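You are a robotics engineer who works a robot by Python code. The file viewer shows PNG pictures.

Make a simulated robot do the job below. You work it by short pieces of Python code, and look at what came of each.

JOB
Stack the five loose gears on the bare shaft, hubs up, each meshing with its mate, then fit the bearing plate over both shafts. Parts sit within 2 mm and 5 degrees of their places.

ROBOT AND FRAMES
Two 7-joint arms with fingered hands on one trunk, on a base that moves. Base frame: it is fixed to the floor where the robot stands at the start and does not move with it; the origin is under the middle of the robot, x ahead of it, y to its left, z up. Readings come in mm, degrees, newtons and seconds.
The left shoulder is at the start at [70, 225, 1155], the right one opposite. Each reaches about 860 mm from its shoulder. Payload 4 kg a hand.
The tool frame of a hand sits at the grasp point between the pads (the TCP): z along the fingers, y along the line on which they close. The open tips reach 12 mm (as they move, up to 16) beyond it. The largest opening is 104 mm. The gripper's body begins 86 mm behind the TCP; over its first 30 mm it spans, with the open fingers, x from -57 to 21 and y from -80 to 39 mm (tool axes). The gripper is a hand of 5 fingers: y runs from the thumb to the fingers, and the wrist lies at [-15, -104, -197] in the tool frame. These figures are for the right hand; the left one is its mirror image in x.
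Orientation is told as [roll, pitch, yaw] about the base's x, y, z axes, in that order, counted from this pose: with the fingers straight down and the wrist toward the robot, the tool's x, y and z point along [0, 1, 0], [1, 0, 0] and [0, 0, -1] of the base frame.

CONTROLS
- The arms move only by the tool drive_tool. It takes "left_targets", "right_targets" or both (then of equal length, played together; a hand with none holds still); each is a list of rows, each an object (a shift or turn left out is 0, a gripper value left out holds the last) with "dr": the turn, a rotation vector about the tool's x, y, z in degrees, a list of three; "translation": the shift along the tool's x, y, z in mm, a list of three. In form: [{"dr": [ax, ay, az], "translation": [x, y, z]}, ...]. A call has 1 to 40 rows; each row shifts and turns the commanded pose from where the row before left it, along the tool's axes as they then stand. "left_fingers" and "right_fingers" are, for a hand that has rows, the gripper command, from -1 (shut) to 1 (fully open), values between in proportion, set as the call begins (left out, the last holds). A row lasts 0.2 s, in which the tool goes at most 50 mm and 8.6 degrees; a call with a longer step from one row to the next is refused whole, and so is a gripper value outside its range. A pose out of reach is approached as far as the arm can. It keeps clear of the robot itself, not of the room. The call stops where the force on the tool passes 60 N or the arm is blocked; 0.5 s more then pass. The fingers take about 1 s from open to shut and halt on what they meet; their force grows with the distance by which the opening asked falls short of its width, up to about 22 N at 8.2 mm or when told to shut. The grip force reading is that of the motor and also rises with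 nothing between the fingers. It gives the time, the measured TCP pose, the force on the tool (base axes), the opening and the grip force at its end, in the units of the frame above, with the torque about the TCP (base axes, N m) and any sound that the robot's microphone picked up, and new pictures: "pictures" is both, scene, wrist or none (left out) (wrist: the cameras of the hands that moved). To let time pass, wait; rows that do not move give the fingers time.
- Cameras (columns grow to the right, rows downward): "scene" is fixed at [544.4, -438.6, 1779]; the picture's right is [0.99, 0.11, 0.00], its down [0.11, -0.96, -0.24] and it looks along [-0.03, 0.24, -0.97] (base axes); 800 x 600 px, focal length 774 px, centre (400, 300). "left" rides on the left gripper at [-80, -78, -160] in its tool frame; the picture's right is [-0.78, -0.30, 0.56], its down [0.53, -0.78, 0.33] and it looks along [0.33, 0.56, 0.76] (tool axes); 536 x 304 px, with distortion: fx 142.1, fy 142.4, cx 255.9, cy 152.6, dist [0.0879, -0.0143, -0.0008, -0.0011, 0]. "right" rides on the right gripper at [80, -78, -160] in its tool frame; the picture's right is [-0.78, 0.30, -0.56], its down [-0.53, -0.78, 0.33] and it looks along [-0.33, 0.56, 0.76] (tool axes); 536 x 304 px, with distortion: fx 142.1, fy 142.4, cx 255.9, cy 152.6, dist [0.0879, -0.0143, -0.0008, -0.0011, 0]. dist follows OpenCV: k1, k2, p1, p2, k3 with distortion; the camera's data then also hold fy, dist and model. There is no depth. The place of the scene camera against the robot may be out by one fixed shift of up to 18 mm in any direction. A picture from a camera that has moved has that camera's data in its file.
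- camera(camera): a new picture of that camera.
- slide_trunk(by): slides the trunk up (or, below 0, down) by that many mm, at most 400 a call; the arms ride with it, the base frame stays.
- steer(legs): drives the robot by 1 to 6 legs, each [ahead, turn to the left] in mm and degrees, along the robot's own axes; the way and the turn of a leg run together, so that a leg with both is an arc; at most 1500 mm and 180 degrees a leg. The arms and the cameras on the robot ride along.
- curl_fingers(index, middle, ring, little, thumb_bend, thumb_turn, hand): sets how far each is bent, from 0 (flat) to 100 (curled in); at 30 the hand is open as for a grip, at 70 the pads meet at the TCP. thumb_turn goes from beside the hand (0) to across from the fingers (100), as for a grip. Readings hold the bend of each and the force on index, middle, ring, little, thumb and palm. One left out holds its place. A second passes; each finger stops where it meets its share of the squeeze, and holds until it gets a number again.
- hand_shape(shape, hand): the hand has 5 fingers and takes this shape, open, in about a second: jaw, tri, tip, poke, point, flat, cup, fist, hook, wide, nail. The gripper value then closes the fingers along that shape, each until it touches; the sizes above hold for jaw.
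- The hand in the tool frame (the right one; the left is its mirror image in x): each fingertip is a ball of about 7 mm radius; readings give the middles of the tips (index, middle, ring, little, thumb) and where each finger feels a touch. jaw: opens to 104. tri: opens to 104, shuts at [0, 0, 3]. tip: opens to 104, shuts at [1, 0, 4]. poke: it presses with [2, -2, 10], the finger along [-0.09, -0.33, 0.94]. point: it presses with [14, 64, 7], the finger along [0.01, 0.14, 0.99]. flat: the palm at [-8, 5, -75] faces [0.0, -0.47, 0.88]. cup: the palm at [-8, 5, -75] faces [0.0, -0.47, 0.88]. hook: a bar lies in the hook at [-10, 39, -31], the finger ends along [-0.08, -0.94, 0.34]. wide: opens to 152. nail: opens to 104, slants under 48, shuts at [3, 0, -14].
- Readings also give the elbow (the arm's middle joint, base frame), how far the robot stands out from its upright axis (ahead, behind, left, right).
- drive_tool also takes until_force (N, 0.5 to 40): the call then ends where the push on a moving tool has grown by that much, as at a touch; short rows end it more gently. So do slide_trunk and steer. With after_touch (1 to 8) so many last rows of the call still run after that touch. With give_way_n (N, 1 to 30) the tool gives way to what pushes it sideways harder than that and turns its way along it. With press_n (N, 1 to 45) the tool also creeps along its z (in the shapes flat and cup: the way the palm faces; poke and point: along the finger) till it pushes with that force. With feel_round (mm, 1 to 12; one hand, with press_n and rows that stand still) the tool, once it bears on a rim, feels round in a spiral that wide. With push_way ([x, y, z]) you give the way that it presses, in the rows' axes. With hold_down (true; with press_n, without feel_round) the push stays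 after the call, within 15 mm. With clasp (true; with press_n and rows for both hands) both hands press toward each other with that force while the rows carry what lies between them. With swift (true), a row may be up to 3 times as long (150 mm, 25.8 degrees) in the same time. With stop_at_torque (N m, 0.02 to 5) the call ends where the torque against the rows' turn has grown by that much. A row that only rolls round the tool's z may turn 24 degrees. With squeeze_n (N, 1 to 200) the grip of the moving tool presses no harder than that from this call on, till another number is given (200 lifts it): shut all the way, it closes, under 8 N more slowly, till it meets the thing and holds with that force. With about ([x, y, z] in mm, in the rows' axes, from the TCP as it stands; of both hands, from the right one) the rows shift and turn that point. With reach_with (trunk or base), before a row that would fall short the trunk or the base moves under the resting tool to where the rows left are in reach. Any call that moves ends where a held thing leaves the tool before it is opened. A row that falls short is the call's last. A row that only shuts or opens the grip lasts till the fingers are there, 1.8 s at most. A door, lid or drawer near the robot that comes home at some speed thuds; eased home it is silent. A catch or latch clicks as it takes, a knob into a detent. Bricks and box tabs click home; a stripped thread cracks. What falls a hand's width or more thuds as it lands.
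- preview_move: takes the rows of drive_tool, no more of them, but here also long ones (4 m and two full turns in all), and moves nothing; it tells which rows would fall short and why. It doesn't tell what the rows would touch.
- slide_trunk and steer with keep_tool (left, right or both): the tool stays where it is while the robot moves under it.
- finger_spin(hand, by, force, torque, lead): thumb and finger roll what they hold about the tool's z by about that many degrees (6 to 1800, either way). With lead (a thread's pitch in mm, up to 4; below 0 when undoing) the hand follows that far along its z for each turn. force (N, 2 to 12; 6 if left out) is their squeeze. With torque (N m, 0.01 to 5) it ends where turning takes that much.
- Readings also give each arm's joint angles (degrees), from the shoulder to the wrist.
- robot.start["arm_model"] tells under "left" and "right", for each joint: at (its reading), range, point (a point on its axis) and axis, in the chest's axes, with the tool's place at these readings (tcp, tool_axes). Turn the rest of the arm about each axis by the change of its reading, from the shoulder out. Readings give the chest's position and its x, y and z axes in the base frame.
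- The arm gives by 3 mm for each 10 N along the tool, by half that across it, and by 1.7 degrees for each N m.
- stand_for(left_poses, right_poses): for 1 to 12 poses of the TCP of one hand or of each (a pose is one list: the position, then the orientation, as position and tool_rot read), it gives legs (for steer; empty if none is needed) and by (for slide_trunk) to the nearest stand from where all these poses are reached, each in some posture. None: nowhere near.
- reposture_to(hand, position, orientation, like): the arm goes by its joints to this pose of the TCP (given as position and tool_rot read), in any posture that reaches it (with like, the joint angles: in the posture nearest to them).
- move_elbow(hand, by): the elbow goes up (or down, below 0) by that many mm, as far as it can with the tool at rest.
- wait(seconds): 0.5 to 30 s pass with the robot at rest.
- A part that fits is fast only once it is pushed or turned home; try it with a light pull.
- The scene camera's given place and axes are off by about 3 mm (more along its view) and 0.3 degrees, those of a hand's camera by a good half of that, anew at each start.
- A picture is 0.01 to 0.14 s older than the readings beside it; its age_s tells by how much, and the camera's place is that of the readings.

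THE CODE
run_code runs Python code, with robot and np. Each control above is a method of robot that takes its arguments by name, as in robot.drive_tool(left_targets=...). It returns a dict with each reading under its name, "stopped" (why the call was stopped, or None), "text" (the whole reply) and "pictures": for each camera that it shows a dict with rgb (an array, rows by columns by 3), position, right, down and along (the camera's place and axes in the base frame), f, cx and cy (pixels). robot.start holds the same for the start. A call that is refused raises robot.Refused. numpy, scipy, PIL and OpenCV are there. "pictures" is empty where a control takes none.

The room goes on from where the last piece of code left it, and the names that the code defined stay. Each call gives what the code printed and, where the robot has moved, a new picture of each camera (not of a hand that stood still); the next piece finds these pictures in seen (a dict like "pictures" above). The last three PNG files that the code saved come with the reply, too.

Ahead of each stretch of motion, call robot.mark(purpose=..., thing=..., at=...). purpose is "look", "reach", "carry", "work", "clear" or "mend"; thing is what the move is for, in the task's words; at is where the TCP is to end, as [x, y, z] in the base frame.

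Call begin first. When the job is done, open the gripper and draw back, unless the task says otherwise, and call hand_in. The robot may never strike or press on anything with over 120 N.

Request:
begin()

```text
The code runs in /workdir/runs/start0.
time: 0.0
left_position: [493.2, -84.7, 1183.2]
left_tool_rot: [0.0, -0.1, 0.1]
left_force: [-0.3, 0.1, -0.8]
left_wrist_torque: [-0.04, -0.01, 0.01]
left_width: 103.6
left_grasp_force: 0.1
left_shape: jaw
left_bend: [30.0, 30.0, 30.0, 30.0, 30.0, 97.0]
left_finger forces: [0.0, 0.0, 0.1, 0.0, 0.0, 0.0]
left_fingertips: [[-5.7, 57.7, 3.5], [11.1, 59.1, 3.2], [27.9, 59.3, 0.2], [43.4, 57.4, -19.1], [0.0, -58.7, 1.9]]
left_joint angles: [102.5, -0.2, -62.7, 88.0, 62.1, -113.8, 76.2]
left_elbow: [390.6, 206.0, 1234.5]
right_position: [318.6, -476.0, 1183.1]
right_tool_rot: [0.0, 0.0, 0.1]
right_force: [-0.1, 0.1, 0.1]
right_wrist_torque: [-0.01, -0.01, -0.05]
right_width: 103.5
right_grasp_force: 0.2
right_shape: jaw
right_bend: [30.0, 30.0, 30.0, 30.0, 30.0, 97.0]
right_finger forces: [0.1, 0.0, 0.1, 0.1, 0.0, 0.0]
right_fingertips: [[5.9, 58.0, 3.2], [-11.1, 59.0, 4.0], [-28.2, 59.5, -0.4], [-42.9, 56.6, -18.9], [0.5, -59.1, 1.7]]
right_joint angles: [65.2, 118.5, -31.0, 115.1, 112.9, -80.0, 8.8]
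right_elbow: [-59.0, -521.4, 1234.5]
trunk travel left (down, up): [-650.0, 290.0]
robot x, y, heading: [3.6, 2.3, 0.2]
stands out: [569.0, 270.0, 308.0, 589.0]
chest position: [-0.2, -1.2, 1155.8]
chest axes: [[1.0, 0.0, -0.0001], [0.0, 1.0, 0.0002], [0.0001, -0.0002, 1.0]]
at 0 s; pictures: scene, right, left
```

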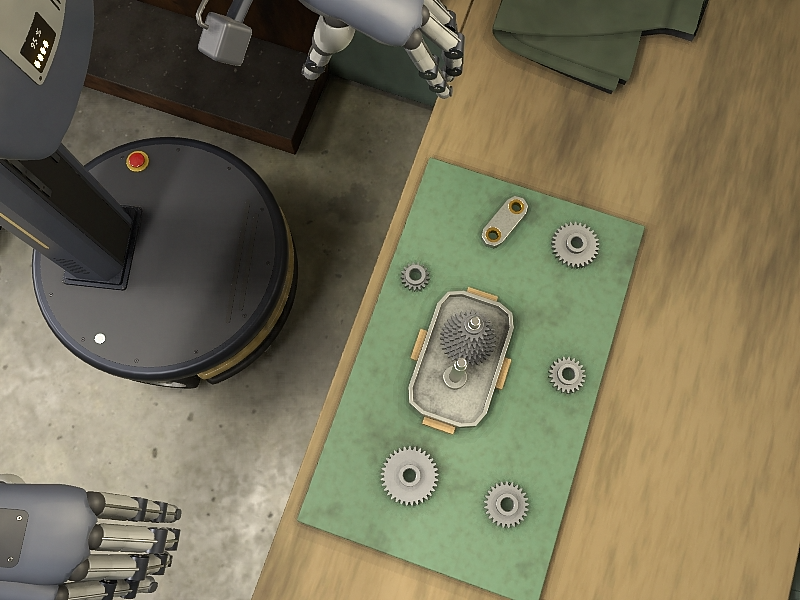

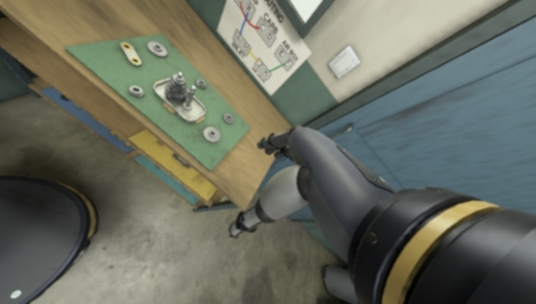

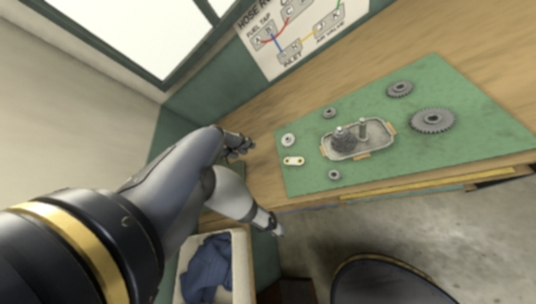

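```python
from PIL import Image
import cv2, json
s=robot.start
print(s.keys())
for k,p in s['pictures'].items():
    print(k,{a:(b if a!='rgb' else b.shape) for a,b in p.items()})
print(json.dumps(s['arm_model'],default=str))
def crop(rgb,x0,y0,x1,y1,k,name):
    im=Image.fromarray(rgb[y0:y1,x0:x1]).resize(((x1-x0)*k,(y1-y0)*k),Image.LANCZOS); im.save(name)
sc=s['pictures']['scene']['rgb']
crop(sc,390,270,540,450,6,'a.png')
crop(sc,360,180,630,550,3,'b.png')
crop(s['pictures']['left']['rgb'],270,60,480,200,5,'c.png')
```

```text
dict_keys(['stopped', 'text', 'time', 'left_position', 'left_tool_rot', 'left_force', 'left_wrist_torque', 'left_width', 'left_grasp_force', 'left_shape', 'left_bend', 'left_finger forces', 'left_fingertips', 'left_joint angles', 'left_elbow', 'right_position', 'right_tool_rot', 'right_force', 'right_wrist_torque', 'right_width', 'right_grasp_force', 'right_shape', 'right_bend', 'right_finger forces', 'right_fingertips', 'right_joint angles', 'right_elbow', 'trunk travel left (down, up)', 'robot x, y, heading', 'stands out', 'chest position', 'chest axes', 'pictures', 'arm_model'])
scene {'position': array([ 544.4, -438.6, 1779. ]), 'right': array([0.9936, 0.1127, 0.    ]), 'down': array([ 0.1093, -0.9636, -0.2441]), 'along': array([-0.0275,  0.2425, -0.9698]), 'f': 774.0, 'cx': 400.0, 'cy': 300.0, 'age_s': 0.075, 'rgb': (600, 800, 3)}
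right {'position': array([ 242.2, -396.4, 1341.9]), 'right': array([ 0.2955, -0.7769,  0.5561]), 'down': array([-0.7777, -0.5336, -0.3323]), 'along': array([ 0.5548, -0.3343, -0.7618]), 'f': 142.1, 'cx': 255.9, 'cy': 152.6, 'fy': 142.4, 'dist': array([ 0.0879, -0.0143, -0.0008, -0.0011,  0.    ]), 'model': 'radial', 'age_s': 0.024, 'rgb': (304, 536, 3)}
left {'position': array([ 416. , -162.4, 1345.4]), 'right': array([-0.2971, -0.7754, -0.5571]), 'down': array([-0.7762,  0.536 , -0.3322]), 'along': array([ 0.5562,  0.3337, -0.7612]), 'f': 142.1, 'cx': 255.9, 'cy': 152.6, 'fy': 142.4, 'dist': array([ 0.0879, -0.0143, -0.0008, -0.0011,  0.    ]), 'model': 'radial', 'age_s': 0.031, 'rgb': (304, 536, 3)}
{"left": {"at": [102.5, -0.2, -62.72, 88.04, 62.08, -113.85, 76.25], "range": [[-66.0, 170.0], [-23.0, 147.0], [-147.0, 147.0], [2.0, 144.0], [-164.0, 164.0], [-115.0, 115.0], [-172.0, 172.0]], "point": [[69.8, 155.3, 0.0], [69.8, 225.3, 0.0], [166.5, 224.9, 21.5], [390.0, 206.3, 80.4], [402.7, 118.7, 129.5], [388.2, -68.5, 225.2], [421.3, -68.5, 181.3]], "axis": [[0.0, -1.0, 0.0002], [-0.2166, 0.0002, 0.9763], [-0.9763, 0.0035, -0.2166], [0.1909, -0.4585, -0.868], [0.0689, 0.8883, -0.454], [-0.7758, -0.2384, -0.5842], [-0.6015, -0.0001, 0.7989]], "slides": [false, false, false, false, false, false, false], "tcp": [492.6, -83.5, 27.9], "tool_axes": [[-0.0006, 1.0, -0.0003], [1.0, 0.0006, -0.0004], [-0.0004, -0.0003, -1.0]]}, "right": {"at": [65.15, 118.47, -30.98, 115.1, 112.87, -80.02, 8.8], "range": [[-66.0, 170.0], [-23.0, 147.0], [-147.0, 147.0], [2.0, 144.0], [-164.0, 164.0], [-115.0, 115.0], [-172.0, 172.0]], "point": [[69.8, -154.7, 0.1], [69.8, -224.7, 0.1], [27.0, -311.8, 20.0], [-57.5, -519.7, 78.0], [28.7, -522.8, 131.0], [214.5, -491.0, 225.3], [247.6, -491.0, 181.4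]], "axis": [[0.0, -1.0, 0.0002], [-0.4201, -0.0002, -0.9075], [-0.4326, -0.879, 0.2004], [-0.4677, 0.4088, 0.7837], [0.8815, 0.1508, 0.4474], [0.1221, -0.9882, 0.0924], [0.602, -0.0003, -0.7985]], "slides": [false, false, false, false, false, false, false], "tcp": [319.0, -476.1, 28.1], "tool_axes": [[0.0001, 1.0, -0.0003], [1.0, -0.0001, 0.0002], [0.0002, -0.0003, -1.0]]}}
at 0 s; pictures: a.png, b.png, c.png
```

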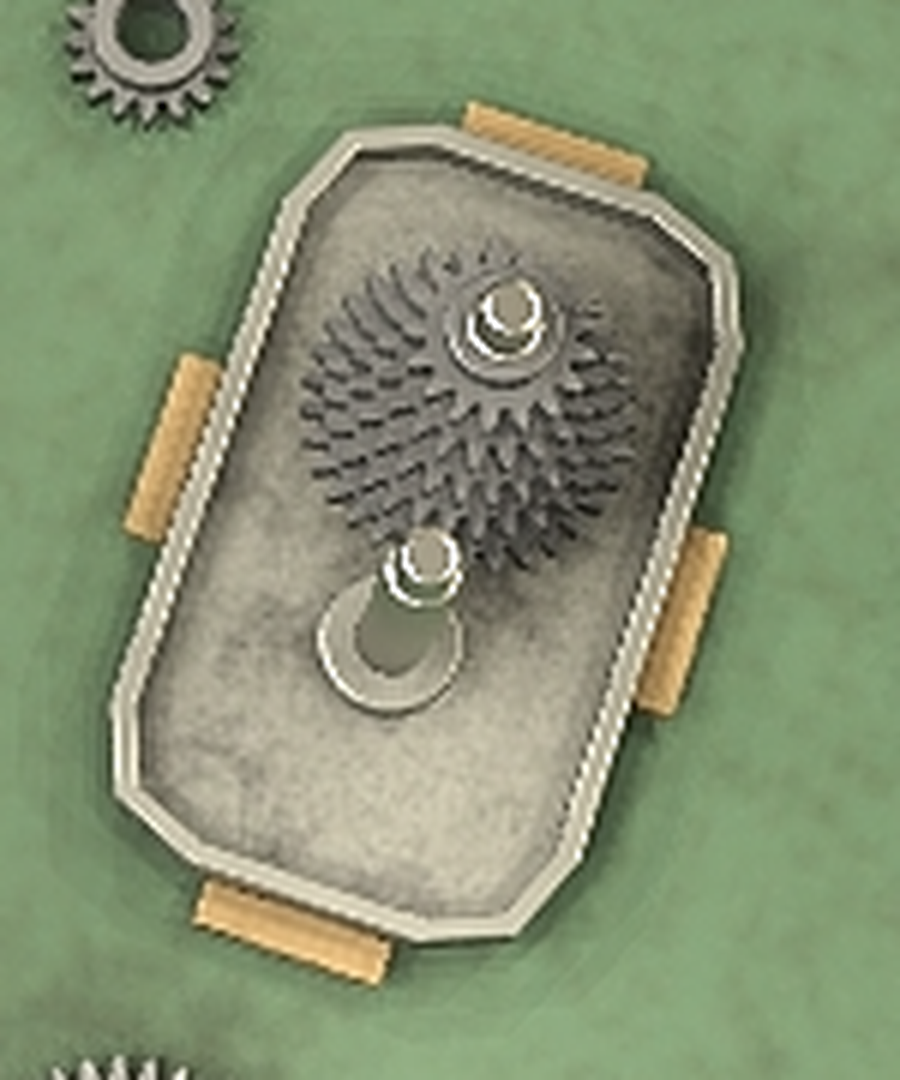

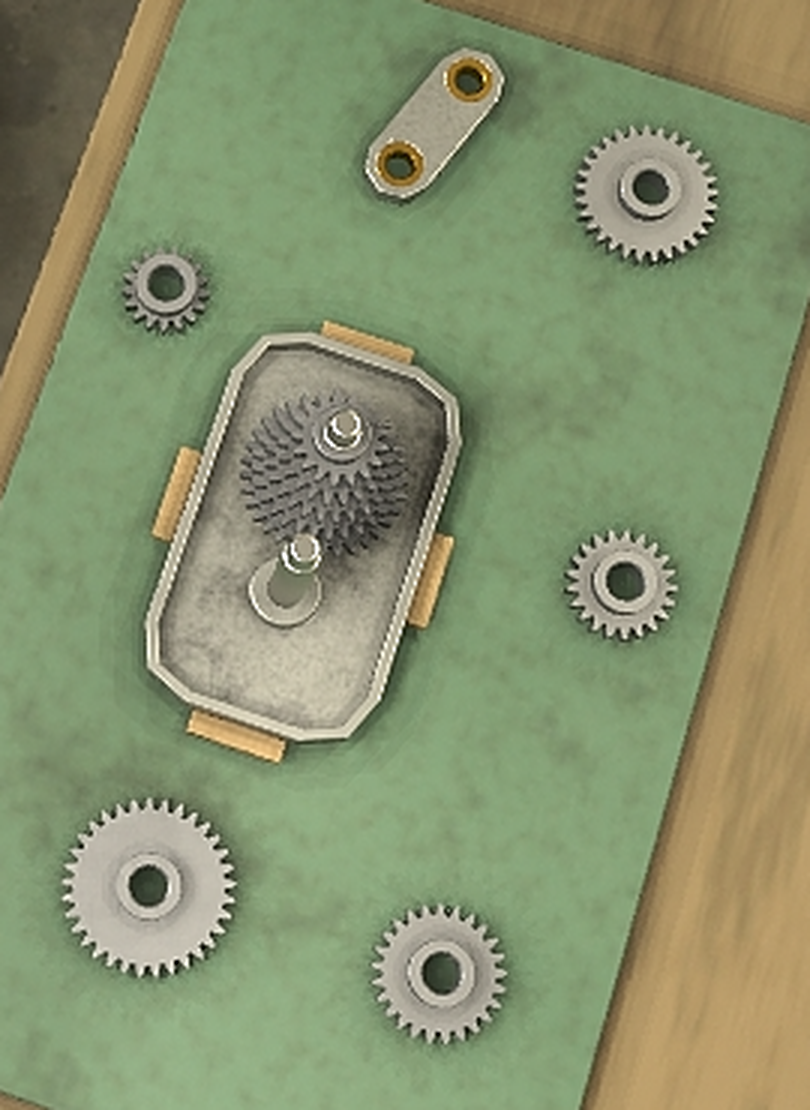

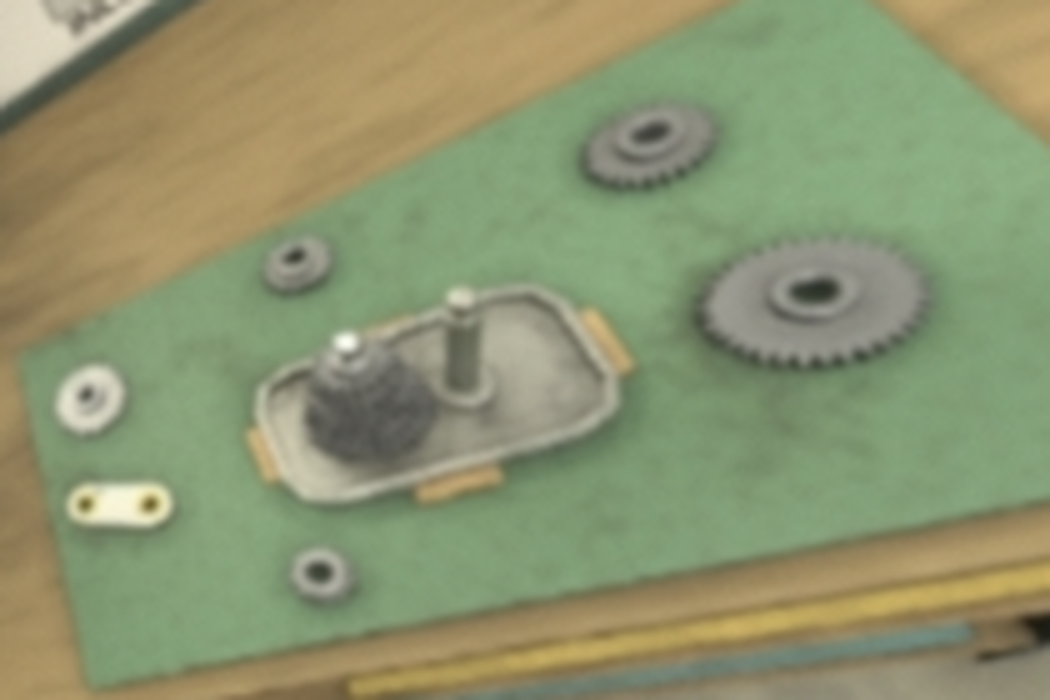

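```python
def avgcam(name,n=6):
    ps=[robot.camera(camera=name)['pictures'][name] for i in range(n)]
    p=dict(ps[-1]); p['rgb']=np.mean([q['rgb'].astype(float) for q in ps],0).round().astype(np.uint8); return p
P0={k:avgcam(k) for k in ['scene','left','right']}
def gridcrop(rgb,x0,y0,x1,y1,k,name,step=10,marks=None):
    from PIL import ImageDraw
    im=Image.fromarray(rgb[y0:y1,x0:x1]).resize(((x1-x0)*k,(y1-y0)*k),Image.BICUBIC)
    d=ImageDraw.Draw(im)
    if step:
      for x in range((x0//step+1)*step,x1,step):
        X=(x-x0+0.5)*k; d.line([(X,0),(X,8)],fill=(255,0,0)); d.text((X+2,8),str(x),fill=(255,0,0))
      for y in range((y0//step+1)*step,y1,step):
        Y=(y-y0+0.5)*k; d.line([(0,Y),(8,Y)],fill=(255,0,0)); d.text((10,Y-4),str(y),fill=(255,0,0))
    if marks is not None:
        for (u,v) in marks:
            X=(u-x0+0.5)*k;Y=(v-y0+0.5)*k
            d.ellipse([X-1.5,Y-1.5,X+1.5,Y+1.5],fill=(255,0,0))
    im.save(name)
gridcrop(P0['left']['rgb'],275,70,465,190,7,'a.png')
gridcrop(P0['right']['rgb'],110,30,250,150,8,'b.png')
gridcrop(P0['scene']['rgb'],425,295,505,400,11,'c.png')
```

```text
at 0 s; pictures: a.png, b.png, c.png
```

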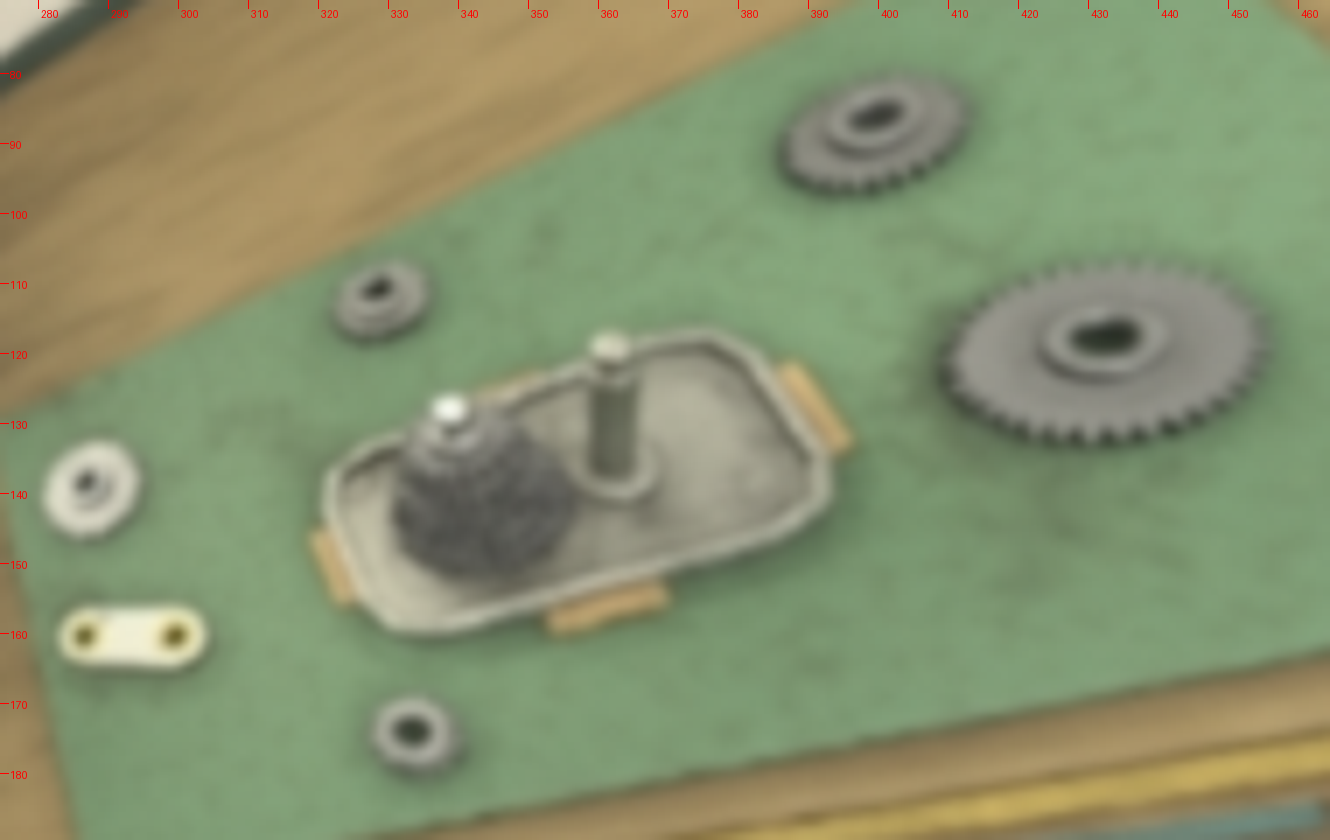

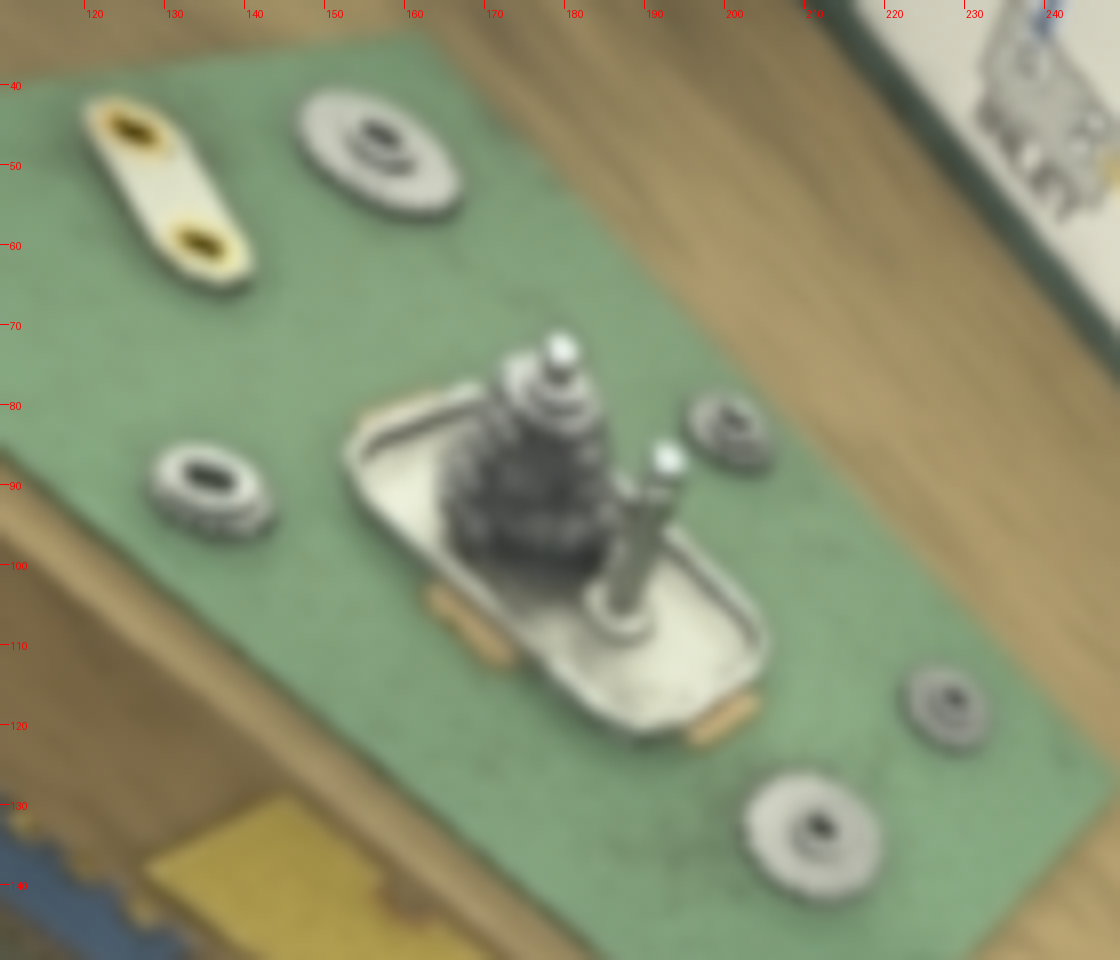

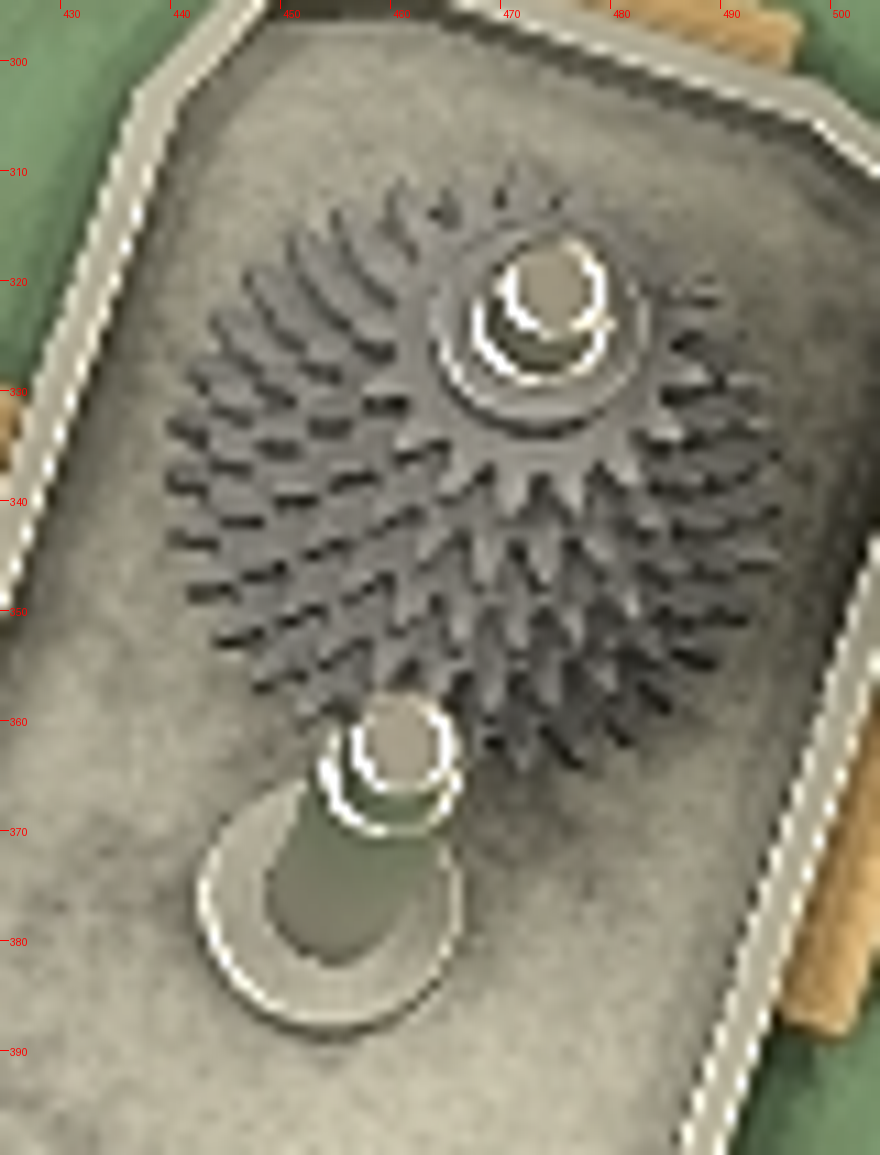

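```python
sc=P0['scene']['rgb']
cent={'G1':(415,275),'G2':(567,374),'G3':(507,504),'G4':(576,244),'G5':(409,475),'PL':(505,221)}
tiles=[]
for k,(u,v) in cent.items():
    gridcrop(sc,u-35,v-35,u+35,v+35,8,'t.png'); tiles.append(np.array(Image.open('t.png')))
Image.fromarray(np.vstack([np.hstack(tiles[:2]),np.hstack(tiles[2:4])])).save('a.png')
Image.fromarray(np.hstack(tiles[4:])).save('b.png')
import os; os.remove('t.png')
```

```text
at 0 s; pictures: a.png, b.png
```

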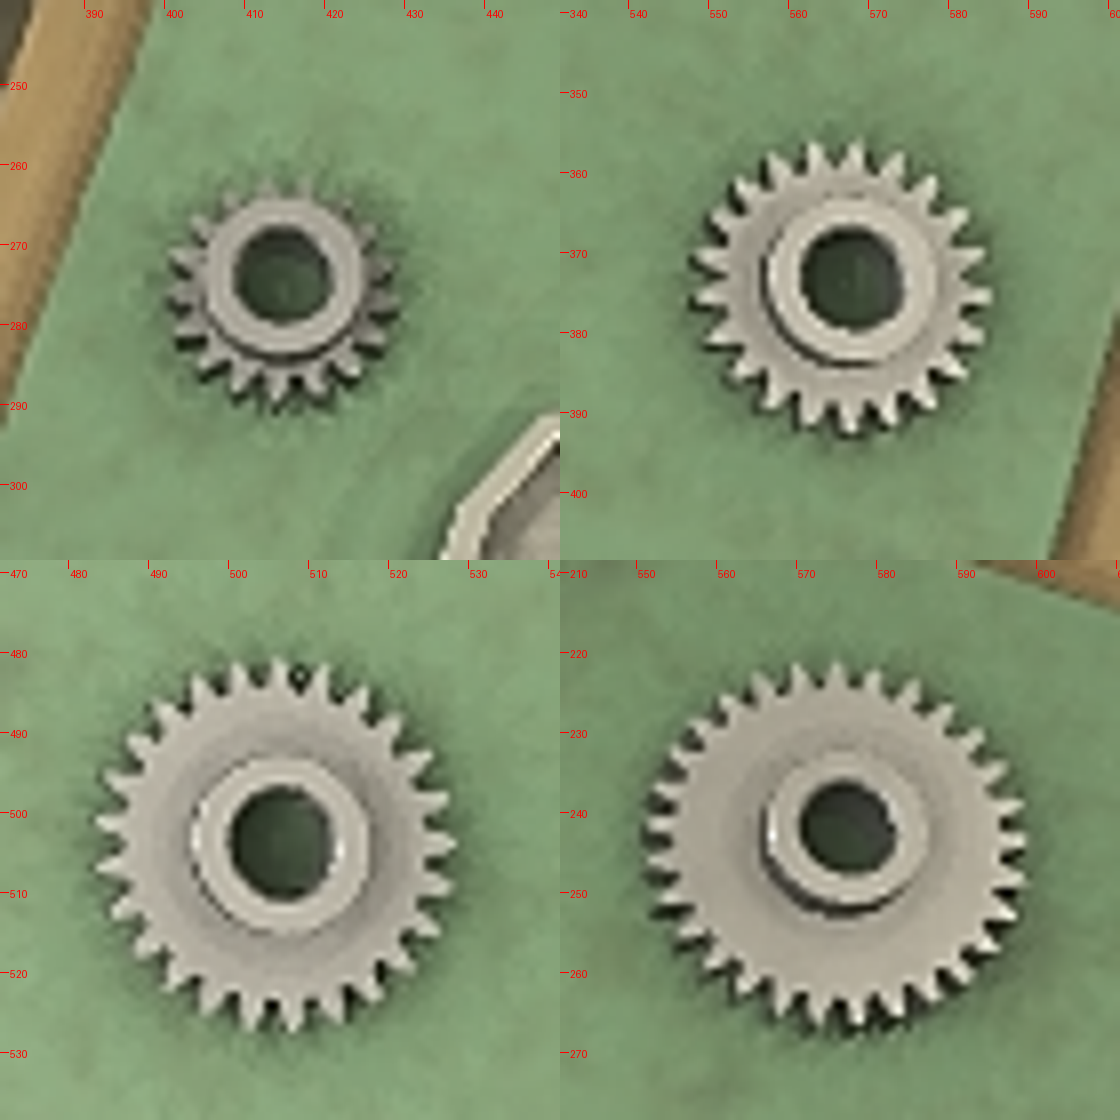

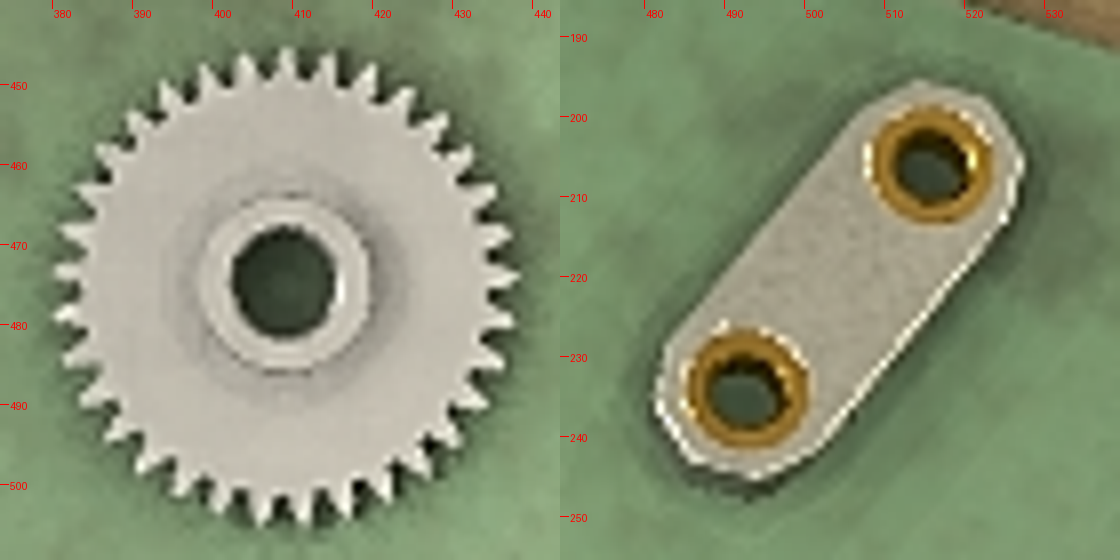

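```python
from scipy.optimize import least_squares
from scipy.spatial.transform import Rotation as Rot
def camR(p):
    R=np.array([p['right'],p['down'],p['along']]); U,S,V=np.linalg.svd(R); return U@V
def proj(p,X,dp=np.zeros(3),dr=np.zeros(3)):
    X=np.atleast_2d(X).astype(float)
    R=Rot.from_rotvec(np.radians(dr)).as_matrix()@camR(p)
    c=(X-(p['position']+dp))@R.T
    x=c[:,0]/c[:,2];y=c[:,1]/c[:,2]
    if 'dist' in p:
        k1,k2,p1,p2,k3=p['dist'];r2=x*x+y*y;f=1+k1*r2+k2*r2**2+k3*r2**3
        x,y=x*f+2*p1*x*y+p2*(r2+2*x*x), y*f+p1*(r2+2*y*y)+2*p2*x*y
    return np.c_[p['f']*x+p['cx'],p.get('fy',p['f'])*y+p['cy']]
def ray(p,uv,dp=np.zeros(3),dr=np.zeros(3)):
    K=np.array([[p['f'],0,p['cx']],[0,p.get('fy',p['f']),p['cy']],[0,0,1]])
    d=np.array(p.get('dist',np.zeros(5)),float)
    n=cv2.undistortPointsIter(np.array([[uv]],float),K,d,None,None,(cv2.TERM_CRITERIA_COUNT|cv2.TERM_CRITERIA_EPS,100,1e-9))[0,0]
    R=Rot.from_rotvec(np.radians(dr)).as_matrix()@camR(p)
    v=R.T@np.array([n[0],n[1],1]); return p['position']+dp,v/np.linalg.norm(v)
def onz(p,uv,z,dp=np.zeros(3),dr=np.zeros(3)):
    o,v=ray(p,uv,dp,dr); return o+v*(z-o[2])/v[2]
def cv(X,Y,x0,y0,k): return (X/k+x0-0.5,Y/k+y0-0.5)
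L={'G1':(412,731),'G2':(378,289),'G3':(878,116),'G4':(87,483),'G5':(1106,337),'PA':(85,636),'PB':(175,635),'SM':(450,409),'SB':(610,347)}
Rr={'G1':(210,478),'G2':(732,419),'G3':(953,699),'G4':(381,135),'G5':(821,827),'PA':(132,131),'PB':(201,244),'SM':(561,349),'SB':(668,458)}
obs={'left':{k:cv(*v,275,70,7) for k,v in L.items()},'right':{k:cv(*v,110,30,8) for k,v in Rr.items()}}
obs['scene']={'G1':cv(282,275,380,240,8),'G2':cv(852-560,277,532,339,8),'G3':cv(282,842-560,472,469,8),'G4':cv(847-560,827-560,541,209,8),'G5':cv(284,282,374,440,8),
 'PA':cv(932-560,164,470,186,8),'PB':cv(748-560,389,470,186,8),'SM':cv(553,287,425,295,11),'SB':cv(404,743,425,295,11)}
names=list(L)
def res(x):
    X=x[:27].reshape(9,3); c=x[27:].reshape(3,6); r=[]
    for i,cn in enumerate(['scene','left','right']):
        uv=proj(P0[cn],X,c[i,:3],c[i,3:]); r+=list(((uv-np.array([obs[cn][n] for n in names]))/0.3).ravel())
        r+=list(c[i,:3]/(10 if i==0 else 1.8))+list(c[i,3:]/(0.3 if i==0 else 0.25))
    g=X[:5,2]; r+=list((g-g.mean())/0.3); r+=[(X[5,2]-X[6,2])/.2,(X[7,2]-X[8,2])/.2]
    return np.array(r)
x0=np.r_[np.array([onz(P0['scene'],obs['scene'][n],850) for n in names]).ravel(),np.zeros(18)]
so=least_squares(res,x0); X=so.x[:27].reshape(9,3)
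np.set_printoptions(precision=2,suppress=True,linewidth=160)
for n,x in zip(names,X): print(n,x)
print(so.x[27:].reshape(3,6),so.cost)
print(np.linalg.norm(X[5]-X[6]),np.linalg.norm(X[7]-X[8]))
print(np.sqrt(np.diag(np.linalg.inv(so.jac.T@so.jac))))
```

```text
G1 [ 539.37 -163.38  857.64]
G2 [ 737.78 -267.72  857.67]
G3 [ 675.2  -429.31  857.67]
G4 [738.95 -98.68 857.67]
G5 [ 558.45 -408.88  857.67]
PA [659.93 -56.23 851.64]
PB [633.47 -97.73 851.64]
SM [ 612.46 -237.62  952.71]
SB [ 601.67 -285.53  952.69]
[[ 5.59  2.16 12.31 -0.22 -0.1  -0.17]
 [-0.16 -0.89 -2.23  0.2  -0.02  0.03]
 [-0.03  0.82  1.84 -0.21 -0.08 -0.06]] 6.337560746704883
49.21442020447476 49.10800353516587
[2.88 2.38 5.77 4.69 2.11 5.77 4.08 2.51 5.77 4.76 3.   5.78 3.03 2.31 5.76 4.05 3.32 6.1  3.77 2.95 6.1  3.35 1.9  4.51 3.24 1.82 4.51 4.16 3.45 4.89 0.21
 0.24 0.18 1.62 1.68 1.54 0.19 0.19 0.17 1.64 1.66 1.54 0.18 0.17 0.17]
at 0 s; pictures: none, as the robot has not moved
```

```python
from scipy.ndimage import map_coordinates
SDP=so.x[27:30].copy();SDR=so.x[30:33].copy()
def samp(p,X,dp,dr,img=None):
    uv=proj(p,X,dp,dr); img=p['rgb'].astype(float) if img is None else img
    if img.ndim==2: return map_coordinates(img,[uv[:,1],uv[:,0]],order=1)
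    return np.stack([map_coordinates(img[...,c],[uv[:,1],uv[:,0]],order=1) for c in range(3)],-1)
S0=P0['scene']; f=S0['rgb'].astype(float)
feat=(f[...,0]+f[...,2])/2   # gear bright vs mat
th=np.linspace(0,2*np.pi,720,endpoint=False)
G={}
for i,n in enumerate(names[:5]):
    c=X[i].copy(); c[2]-=5
    best=[]
    for r in np.arange(12,38,0.5):
        pts=c+np.c_[r*np.cos(th),r*np.sin(th),0*th]
        v=samp(S0,pts,SDP,SDR,feat); F=np.fft.rfft(v-v.mean())/360
        k=np.argmax(abs(F[10:45]))+10; best.append((abs(F[k]),r,k,np.degrees(-np.angle(F[k]))/k))
    best.sort(reverse=True); print(n,np.array(best[:4]).round(2).tolist())
```

```text
G1 [[36.54, 16.0, 17.0, -1.31], [36.21, 16.5, 17.0, -1.38], [34.7, 17.0, 17.0, -1.47], [32.09, 15.5, 17.0, -1.17]]
G2 [[60.19, 20.5, 21.0, 2.17], [60.05, 20.0, 21.0, 2.15], [58.3, 19.5, 21.0, 2.16], [57.09, 21.0, 21.0, 2.15]]
G3 [[66.65, 23.5, 25.0, 6.57], [65.12, 24.0, 25.0, 6.49], [64.46, 23.0, 25.0, 6.57], [60.67, 24.5, 25.0, 6.45]]
G4 [[49.26, 28.0, 29.0, -6.16], [49.25, 28.5, 29.0, -6.16], [46.33, 27.5, 29.0, -6.19], [45.32, 29.0, 29.0, -6.17]]
G5 [[80.43, 31.5, 33.0, -2.59], [77.73, 32.0, 33.0, -2.62], [77.23, 31.0, 33.0, -2.59], [72.23, 32.5, 33.0, -2.61]]
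at 0 s; pictures: none, as the robot has not moved
```

```python
from scipy.ndimage import gaussian_filter
def gearpoly(N,ph,m=2.0,add=1.0,ded=1.25,wt=0.55,wr=2.0):
    # ph: angle of a tooth centre (deg); wt, wr: full tooth widths at tip/root in modules
    rp=m*N/2; ra=rp+add*m; rf=rp-ded*m; P=[]
    a=np.radians(ph)+2*np.pi*np.arange(N)/N
    loc=np.array([[rf,-wr*m/2],[ra,-wt*m/2],[ra,wt*m/2],[rf,wr*m/2]])
    loc[0,0]=loc[3,0]=np.sqrt(rf**2-(wr*m/2)**2)
    c,s_=np.cos(a)[:,None],np.sin(a)[:,None]
    return np.stack([c*loc[:,0]-s_*loc[:,1],s_*loc[:,0]+c*loc[:,1]],-1).reshape(-1,2)
def circ(r,n=40):
    a=np.arange(n)*2*np.pi/n; return np.c_[r*np.cos(a),r*np.sin(a)]
class Canvas:
    def __init__(s,p,box,dp,dr,ss=6):
        s.p=p;s.box=box;s.dp=dp;s.dr=dr;s.ss=ss
        s.lab=np.zeros(((box[3]-box[1])*ss,(box[2]-box[0])*ss),np.uint8)
    def px(s,X):
        uv=proj(s.p,X,s.dp,s.dr); return np.round(((uv-np.array(s.box[:2])+0.5)*s.ss-0.5)*16).astype(np.int32)
    def prism(s,poly,c,z0,z1,ltop,lside,R=np.eye(3)):
        n=len(poly); c=np.array([c[0],c[1],c[2] if len(c)>2 else 0.])
        a=s.px(np.c_[poly,np.full(n,z0)]@R.T+c); b=s.px(np.c_[poly,np.full(n,z1)]@R.T+c)
        if lside is not None:
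            q=np.stack([a,np.roll(a,-1,0),np.roll(b,-1,0),b],1)
            for k in q: cv2.fillConvexPoly(s.lab,k,int(lside),8,4)
        if ltop is not None: cv2.fillPoly(s.lab,[b],int(ltop),8,4)
    def basis(s,n,blur):
        h,w=s.box[3]-s.box[1],s.box[2]-s.box[0]
        return np.stack([gaussian_filter(cv2.resize((s.lab==l).astype(np.float32),(w,h),interpolation=cv2.INTER_AREA),blur) for l in range(n)],-1)
def linfit(B,img,w=None,grad=True):
    h,wd,n=B.shape; yy,xx=np.mgrid[:h,:wd]; xx=xx/wd-.5; yy=yy/h-.5
    A=B.reshape(-1,n)
    if grad: A=np.hstack([A,A*xx.reshape(-1,1),A*yy.reshape(-1,1)])
    y=img.reshape(h*wd,-1).astype(float); W=np.ones((h*wd,1)) if w is None else w.reshape(-1,1)
    Aw=A*W; co=np.linalg.solve(Aw.T@Aw+1e-3*np.eye(A.shape[1]),Aw.T@(y*W))
    f=A@co; return ((y-f)*W).ravel(),f.reshape(h,wd,-1)
def lsq(fun,x0,steps,it=12,verbose=False):
    x=np.array(x0,float); steps=np.array(steps,float); r=fun(x); lam=1e-3
    for i in range(it):
        J=np.stack([(fun(x+np.eye(len(x))[j]*steps[j])-fun(x-np.eye(len(x))[j]*steps[j]))/2 for j in range(len(x))],1)
        H=J.T@J; g=J.T@r; ok=False
        for t in range(6):
            d=-np.linalg.solve(H+lam*np.diag(np.diag(H))+1e-9*np.eye(len(x)),g); rn=fun(x+d*steps)
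            if rn@rn<r@r: x=x+d*steps; r=rn; lam/=3; ok=True; break
            lam*=8
        if not ok or abs(d).max()<0.02: break
    return x,np.sqrt(np.mean(r**2))
NT={'G1':17,'G2':21,'G3':25,'G4':29,'G5':33}
ph0={'G1':-1.3,'G2':2.15,'G3':6.5,'G4':-6.16,'G5':-2.6}
outs=[];GF={}
import time; t0=time.time()
for i,n in enumerate(names[:5]):
    u,v=cent[n]; box=(u-35,v-35,u+35,v+35); img=S0['rgb'][box[1]:box[3],box[0]:box[2]]
    def rend(x):
        C=Canvas(S0,box,SDP,SDR); c=(x[0],x[1],X[i,2])
        C.prism(gearpoly(NT[n],x[2],x[3],x[8],1.25,x[9],x[10]),c,-x[4]-x[5],-x[4],1,2)
        C.prism(circ(x[6]),c,-x[4],0,3,4); C.prism(circ(x[7]),c,0,0,5,None)
        return linfit(C.basis(6,0.5),img)
    x,e=lsq(lambda x:rend(x)[0],[X[i,0],X[i,1],ph0[n],1.96,6,8,13,8,1,.55,2],[.2,.2,.4,.01,.6,.6,.2,.2,.1,.1,.1])
    GF[n]=x; print(n,x,e,time.time()-t0); outs.append(np.vstack([img,rend(x)[1].clip(0,255).astype(np.uint8)]))
Image.fromarray(np.hstack(outs)).resize((1400,560),Image.BICUBIC).save('a.png')
```

```text
G1 [ 539.6  -163.44   -1.74    1.94    6.57    8.7    12.67    7.93    1.07    0.8     2.12] 15.609636852883149 2.250288963317871
G2 [ 737.76 -268.14    2.2     1.95    7.07    7.59   12.62    8.      1.06    0.85    2.1 ] 13.927627763271401 3.729565143585205
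G3 [ 675.37 -429.56    6.52    1.97    7.26   24.39   12.87    7.93    0.9     1.46    1.74] 15.517569887838643 6.247076988220215
G4 [738.94 -98.89  -5.98   1.95   7.01   8.24  12.68   7.77   1.09   1.04   2.14] 13.461974840544174 7.757345914840698
G5 [ 558.46 -409.38   -2.62    1.96    6.5     9.73   12.95    7.85    1.16    0.98    2.12] 21.133297056409265 10.25400161743164
at 0 s; pictures: a.png
```

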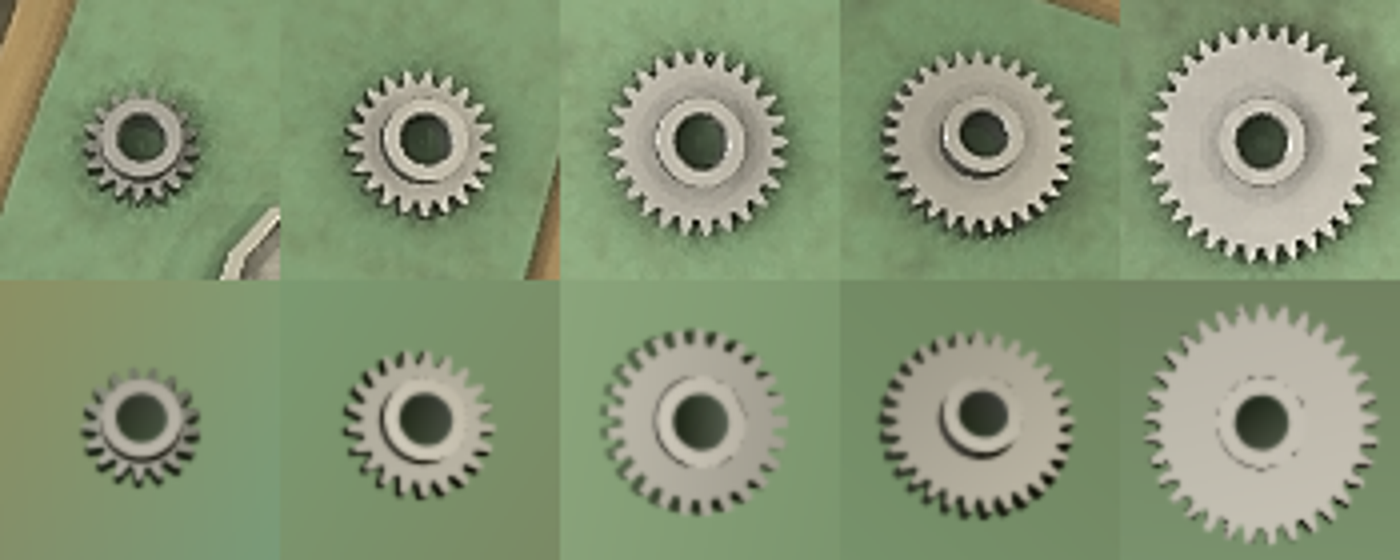

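```python
M=1.96
box=(432,300,503,396); img=S0['rgb'][box[1]:box[3],box[0]:box[2]]
# tooth phase vs. height for each mate, by Fourier sum over the arc that is seen
f=S0['rgb'].astype(float).mean(-1)
cm=X[7]
for N in [33,29,25,21,17]:
    out=[]
    for z in np.arange(845,945,2.):
        a=np.radians(np.arange(150,360,0.5)); acc=0
        for r in M*N/2+np.array([-1,0,1]):
            v=samp(S0,np.c_[cm[0]+r*np.cos(a),cm[1]+r*np.sin(a),0*a+z],SDP,SDR,f); v=v-gaussian_filter(v,20)
            acc=acc+np.mean(v*np.exp(-1j*N*a))
        out.append((abs(acc),z,np.degrees(-np.angle(acc))/N))
    out.sort(reverse=True); print(N,np.array(out[:5]).round(2).tolist())
# collar and shoulder heights along the bare shaft
for nm,XY in {'collar':(331,903),'shoulder':(392,768),'hubtop_mate':(541,326),'shoulder_mate':(540,322)}.items():
    uv=np.array(cv(*XY,425,295,11)); c=X[8] if nm in('collar','shoulder') else X[7]
    zs=np.arange(830,960,.25); d=np.linalg.norm(proj(S0,np.c_[0*zs+c[0],0*zs+c[1],zs],SDP,SDR)-uv,axis=1); print(nm,zs[d.argmin()],d.min())
```

```text
33 [[28.18, 865.0, 0.36], [26.33, 867.0, 0.53], [25.07, 863.0, 0.16], [24.35, 851.0, -4.75], [23.21, 899.0, -0.66]]
29 [[40.71, 881.0, 2.29], [38.04, 883.0, 2.4], [37.69, 879.0, 2.16], [30.39, 885.0, 2.51], [29.77, 877.0, 2.0]]
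25 [[41.28, 897.0, 4.77], [40.36, 899.0, 4.84], [36.05, 895.0, 4.7], [33.46, 901.0, 4.93], [25.48, 893.0, 4.65]]
21 [[45.66, 915.0, 8.19], [41.98, 917.0, 8.15], [41.71, 913.0, 8.21], [31.5, 919.0, 8.09], [31.11, 911.0, 8.22]]
17 [[64.67, 931.0, -7.89], [60.1, 933.0, -7.99], [57.87, 929.0, -7.74], [45.34, 935.0, -8.1], [41.65, 927.0, -7.46]]
collar 847.5 0.02348718809953872
shoulder 937.25 0.06761903001625455
hubtop_mate 935.75 0.31063144775787765
shoulder_mate 937.0 0.08671964106165914
at 0 s; pictures: none, as the robot has not moved
```

```python
robot.mark(purpose="reach",thing="smallest gear (17 teeth)",at=[539,-165,852])
r=robot.hand_shape(shape='tip',hand='right'); print(r['text'])
p=robot.camera(camera='scene')['pictures']['scene']; crop(p['rgb'],0,440,260,600,4,'a.png')
p=robot.camera(camera='right')['pictures']['right']; crop(p['rgb'],200,100,420,260,5,'b.png')
```

```text
time: 0.9
left_position: [493.1, -84.7, 1183.3]
left_tool_rot: [0.0, -0.1, 0.1]
left_force: [-0.4, -0.3, 0.8]
left_wrist_torque: [-0.01, 0.01, 0.02]
left_width: 103.6
left_grasp_force: 0.0
left_shape: jaw
left_bend: [30.0, 30.0, 30.0, 30.0, 30.0, 97.0]
left_finger forces: [0.0, 0.1, 0.0, 0.0, 0.0, 0.0]
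left_fingertips: [[-5.7, 57.7, 3.5], [11.1, 59.1, 3.2], [27.9, 59.3, 0.2], [43.4, 57.4, -19.1], [0.0, -58.7, 1.9]]
left_joint angles: [102.5, -0.2, -62.7, 88.0, 62.1, -113.8, 76.2]
left_elbow: [390.6, 206.0, 1234.5]
right_position: [318.5, -476.0, 1183.2]
right_tool_rot: [0.0, 0.0, 0.1]
right_force: [0.5, -0.2, 0.5]
right_wrist_torque: [0.01, 0.02, -0.01]
right_width: 102.9
right_grasp_force: 0.0
right_shape: tip
right_bend: [31.0, 90.0, 92.0, 92.0, 30.0, 97.0]
right_finger forces: [0.0, 0.1, 0.0, 0.0, 0.1, 0.0]
right_fingertips: [[1.3, 57.9, 2.9], [-9.2, -3.6, -41.4], [-25.1, -7.8, -49.7], [-36.9, -8.7, -55.0], [0.5, -59.1, 1.7]]
right_joint angles: [65.2, 118.5, -31.0, 115.1, 112.9, -80.0, 8.8]
right_elbow: [-59.0, -521.4, 1234.5]
trunk travel left (down, up): [-650.0, 290.0]
robot x, y, heading: [3.6, 2.3, 0.2]
stands out: [569.0, 270.0, 308.0, 589.0]
chest position: [-0.3, -1.2, 1155.8]
chest axes: [[1.0, 0.0, -0.0001], [0.0, 1.0, 0.0002], [0.0001, -0.0002, 1.0]]
at 1 s; pictures: scene, a.png, b.png
```

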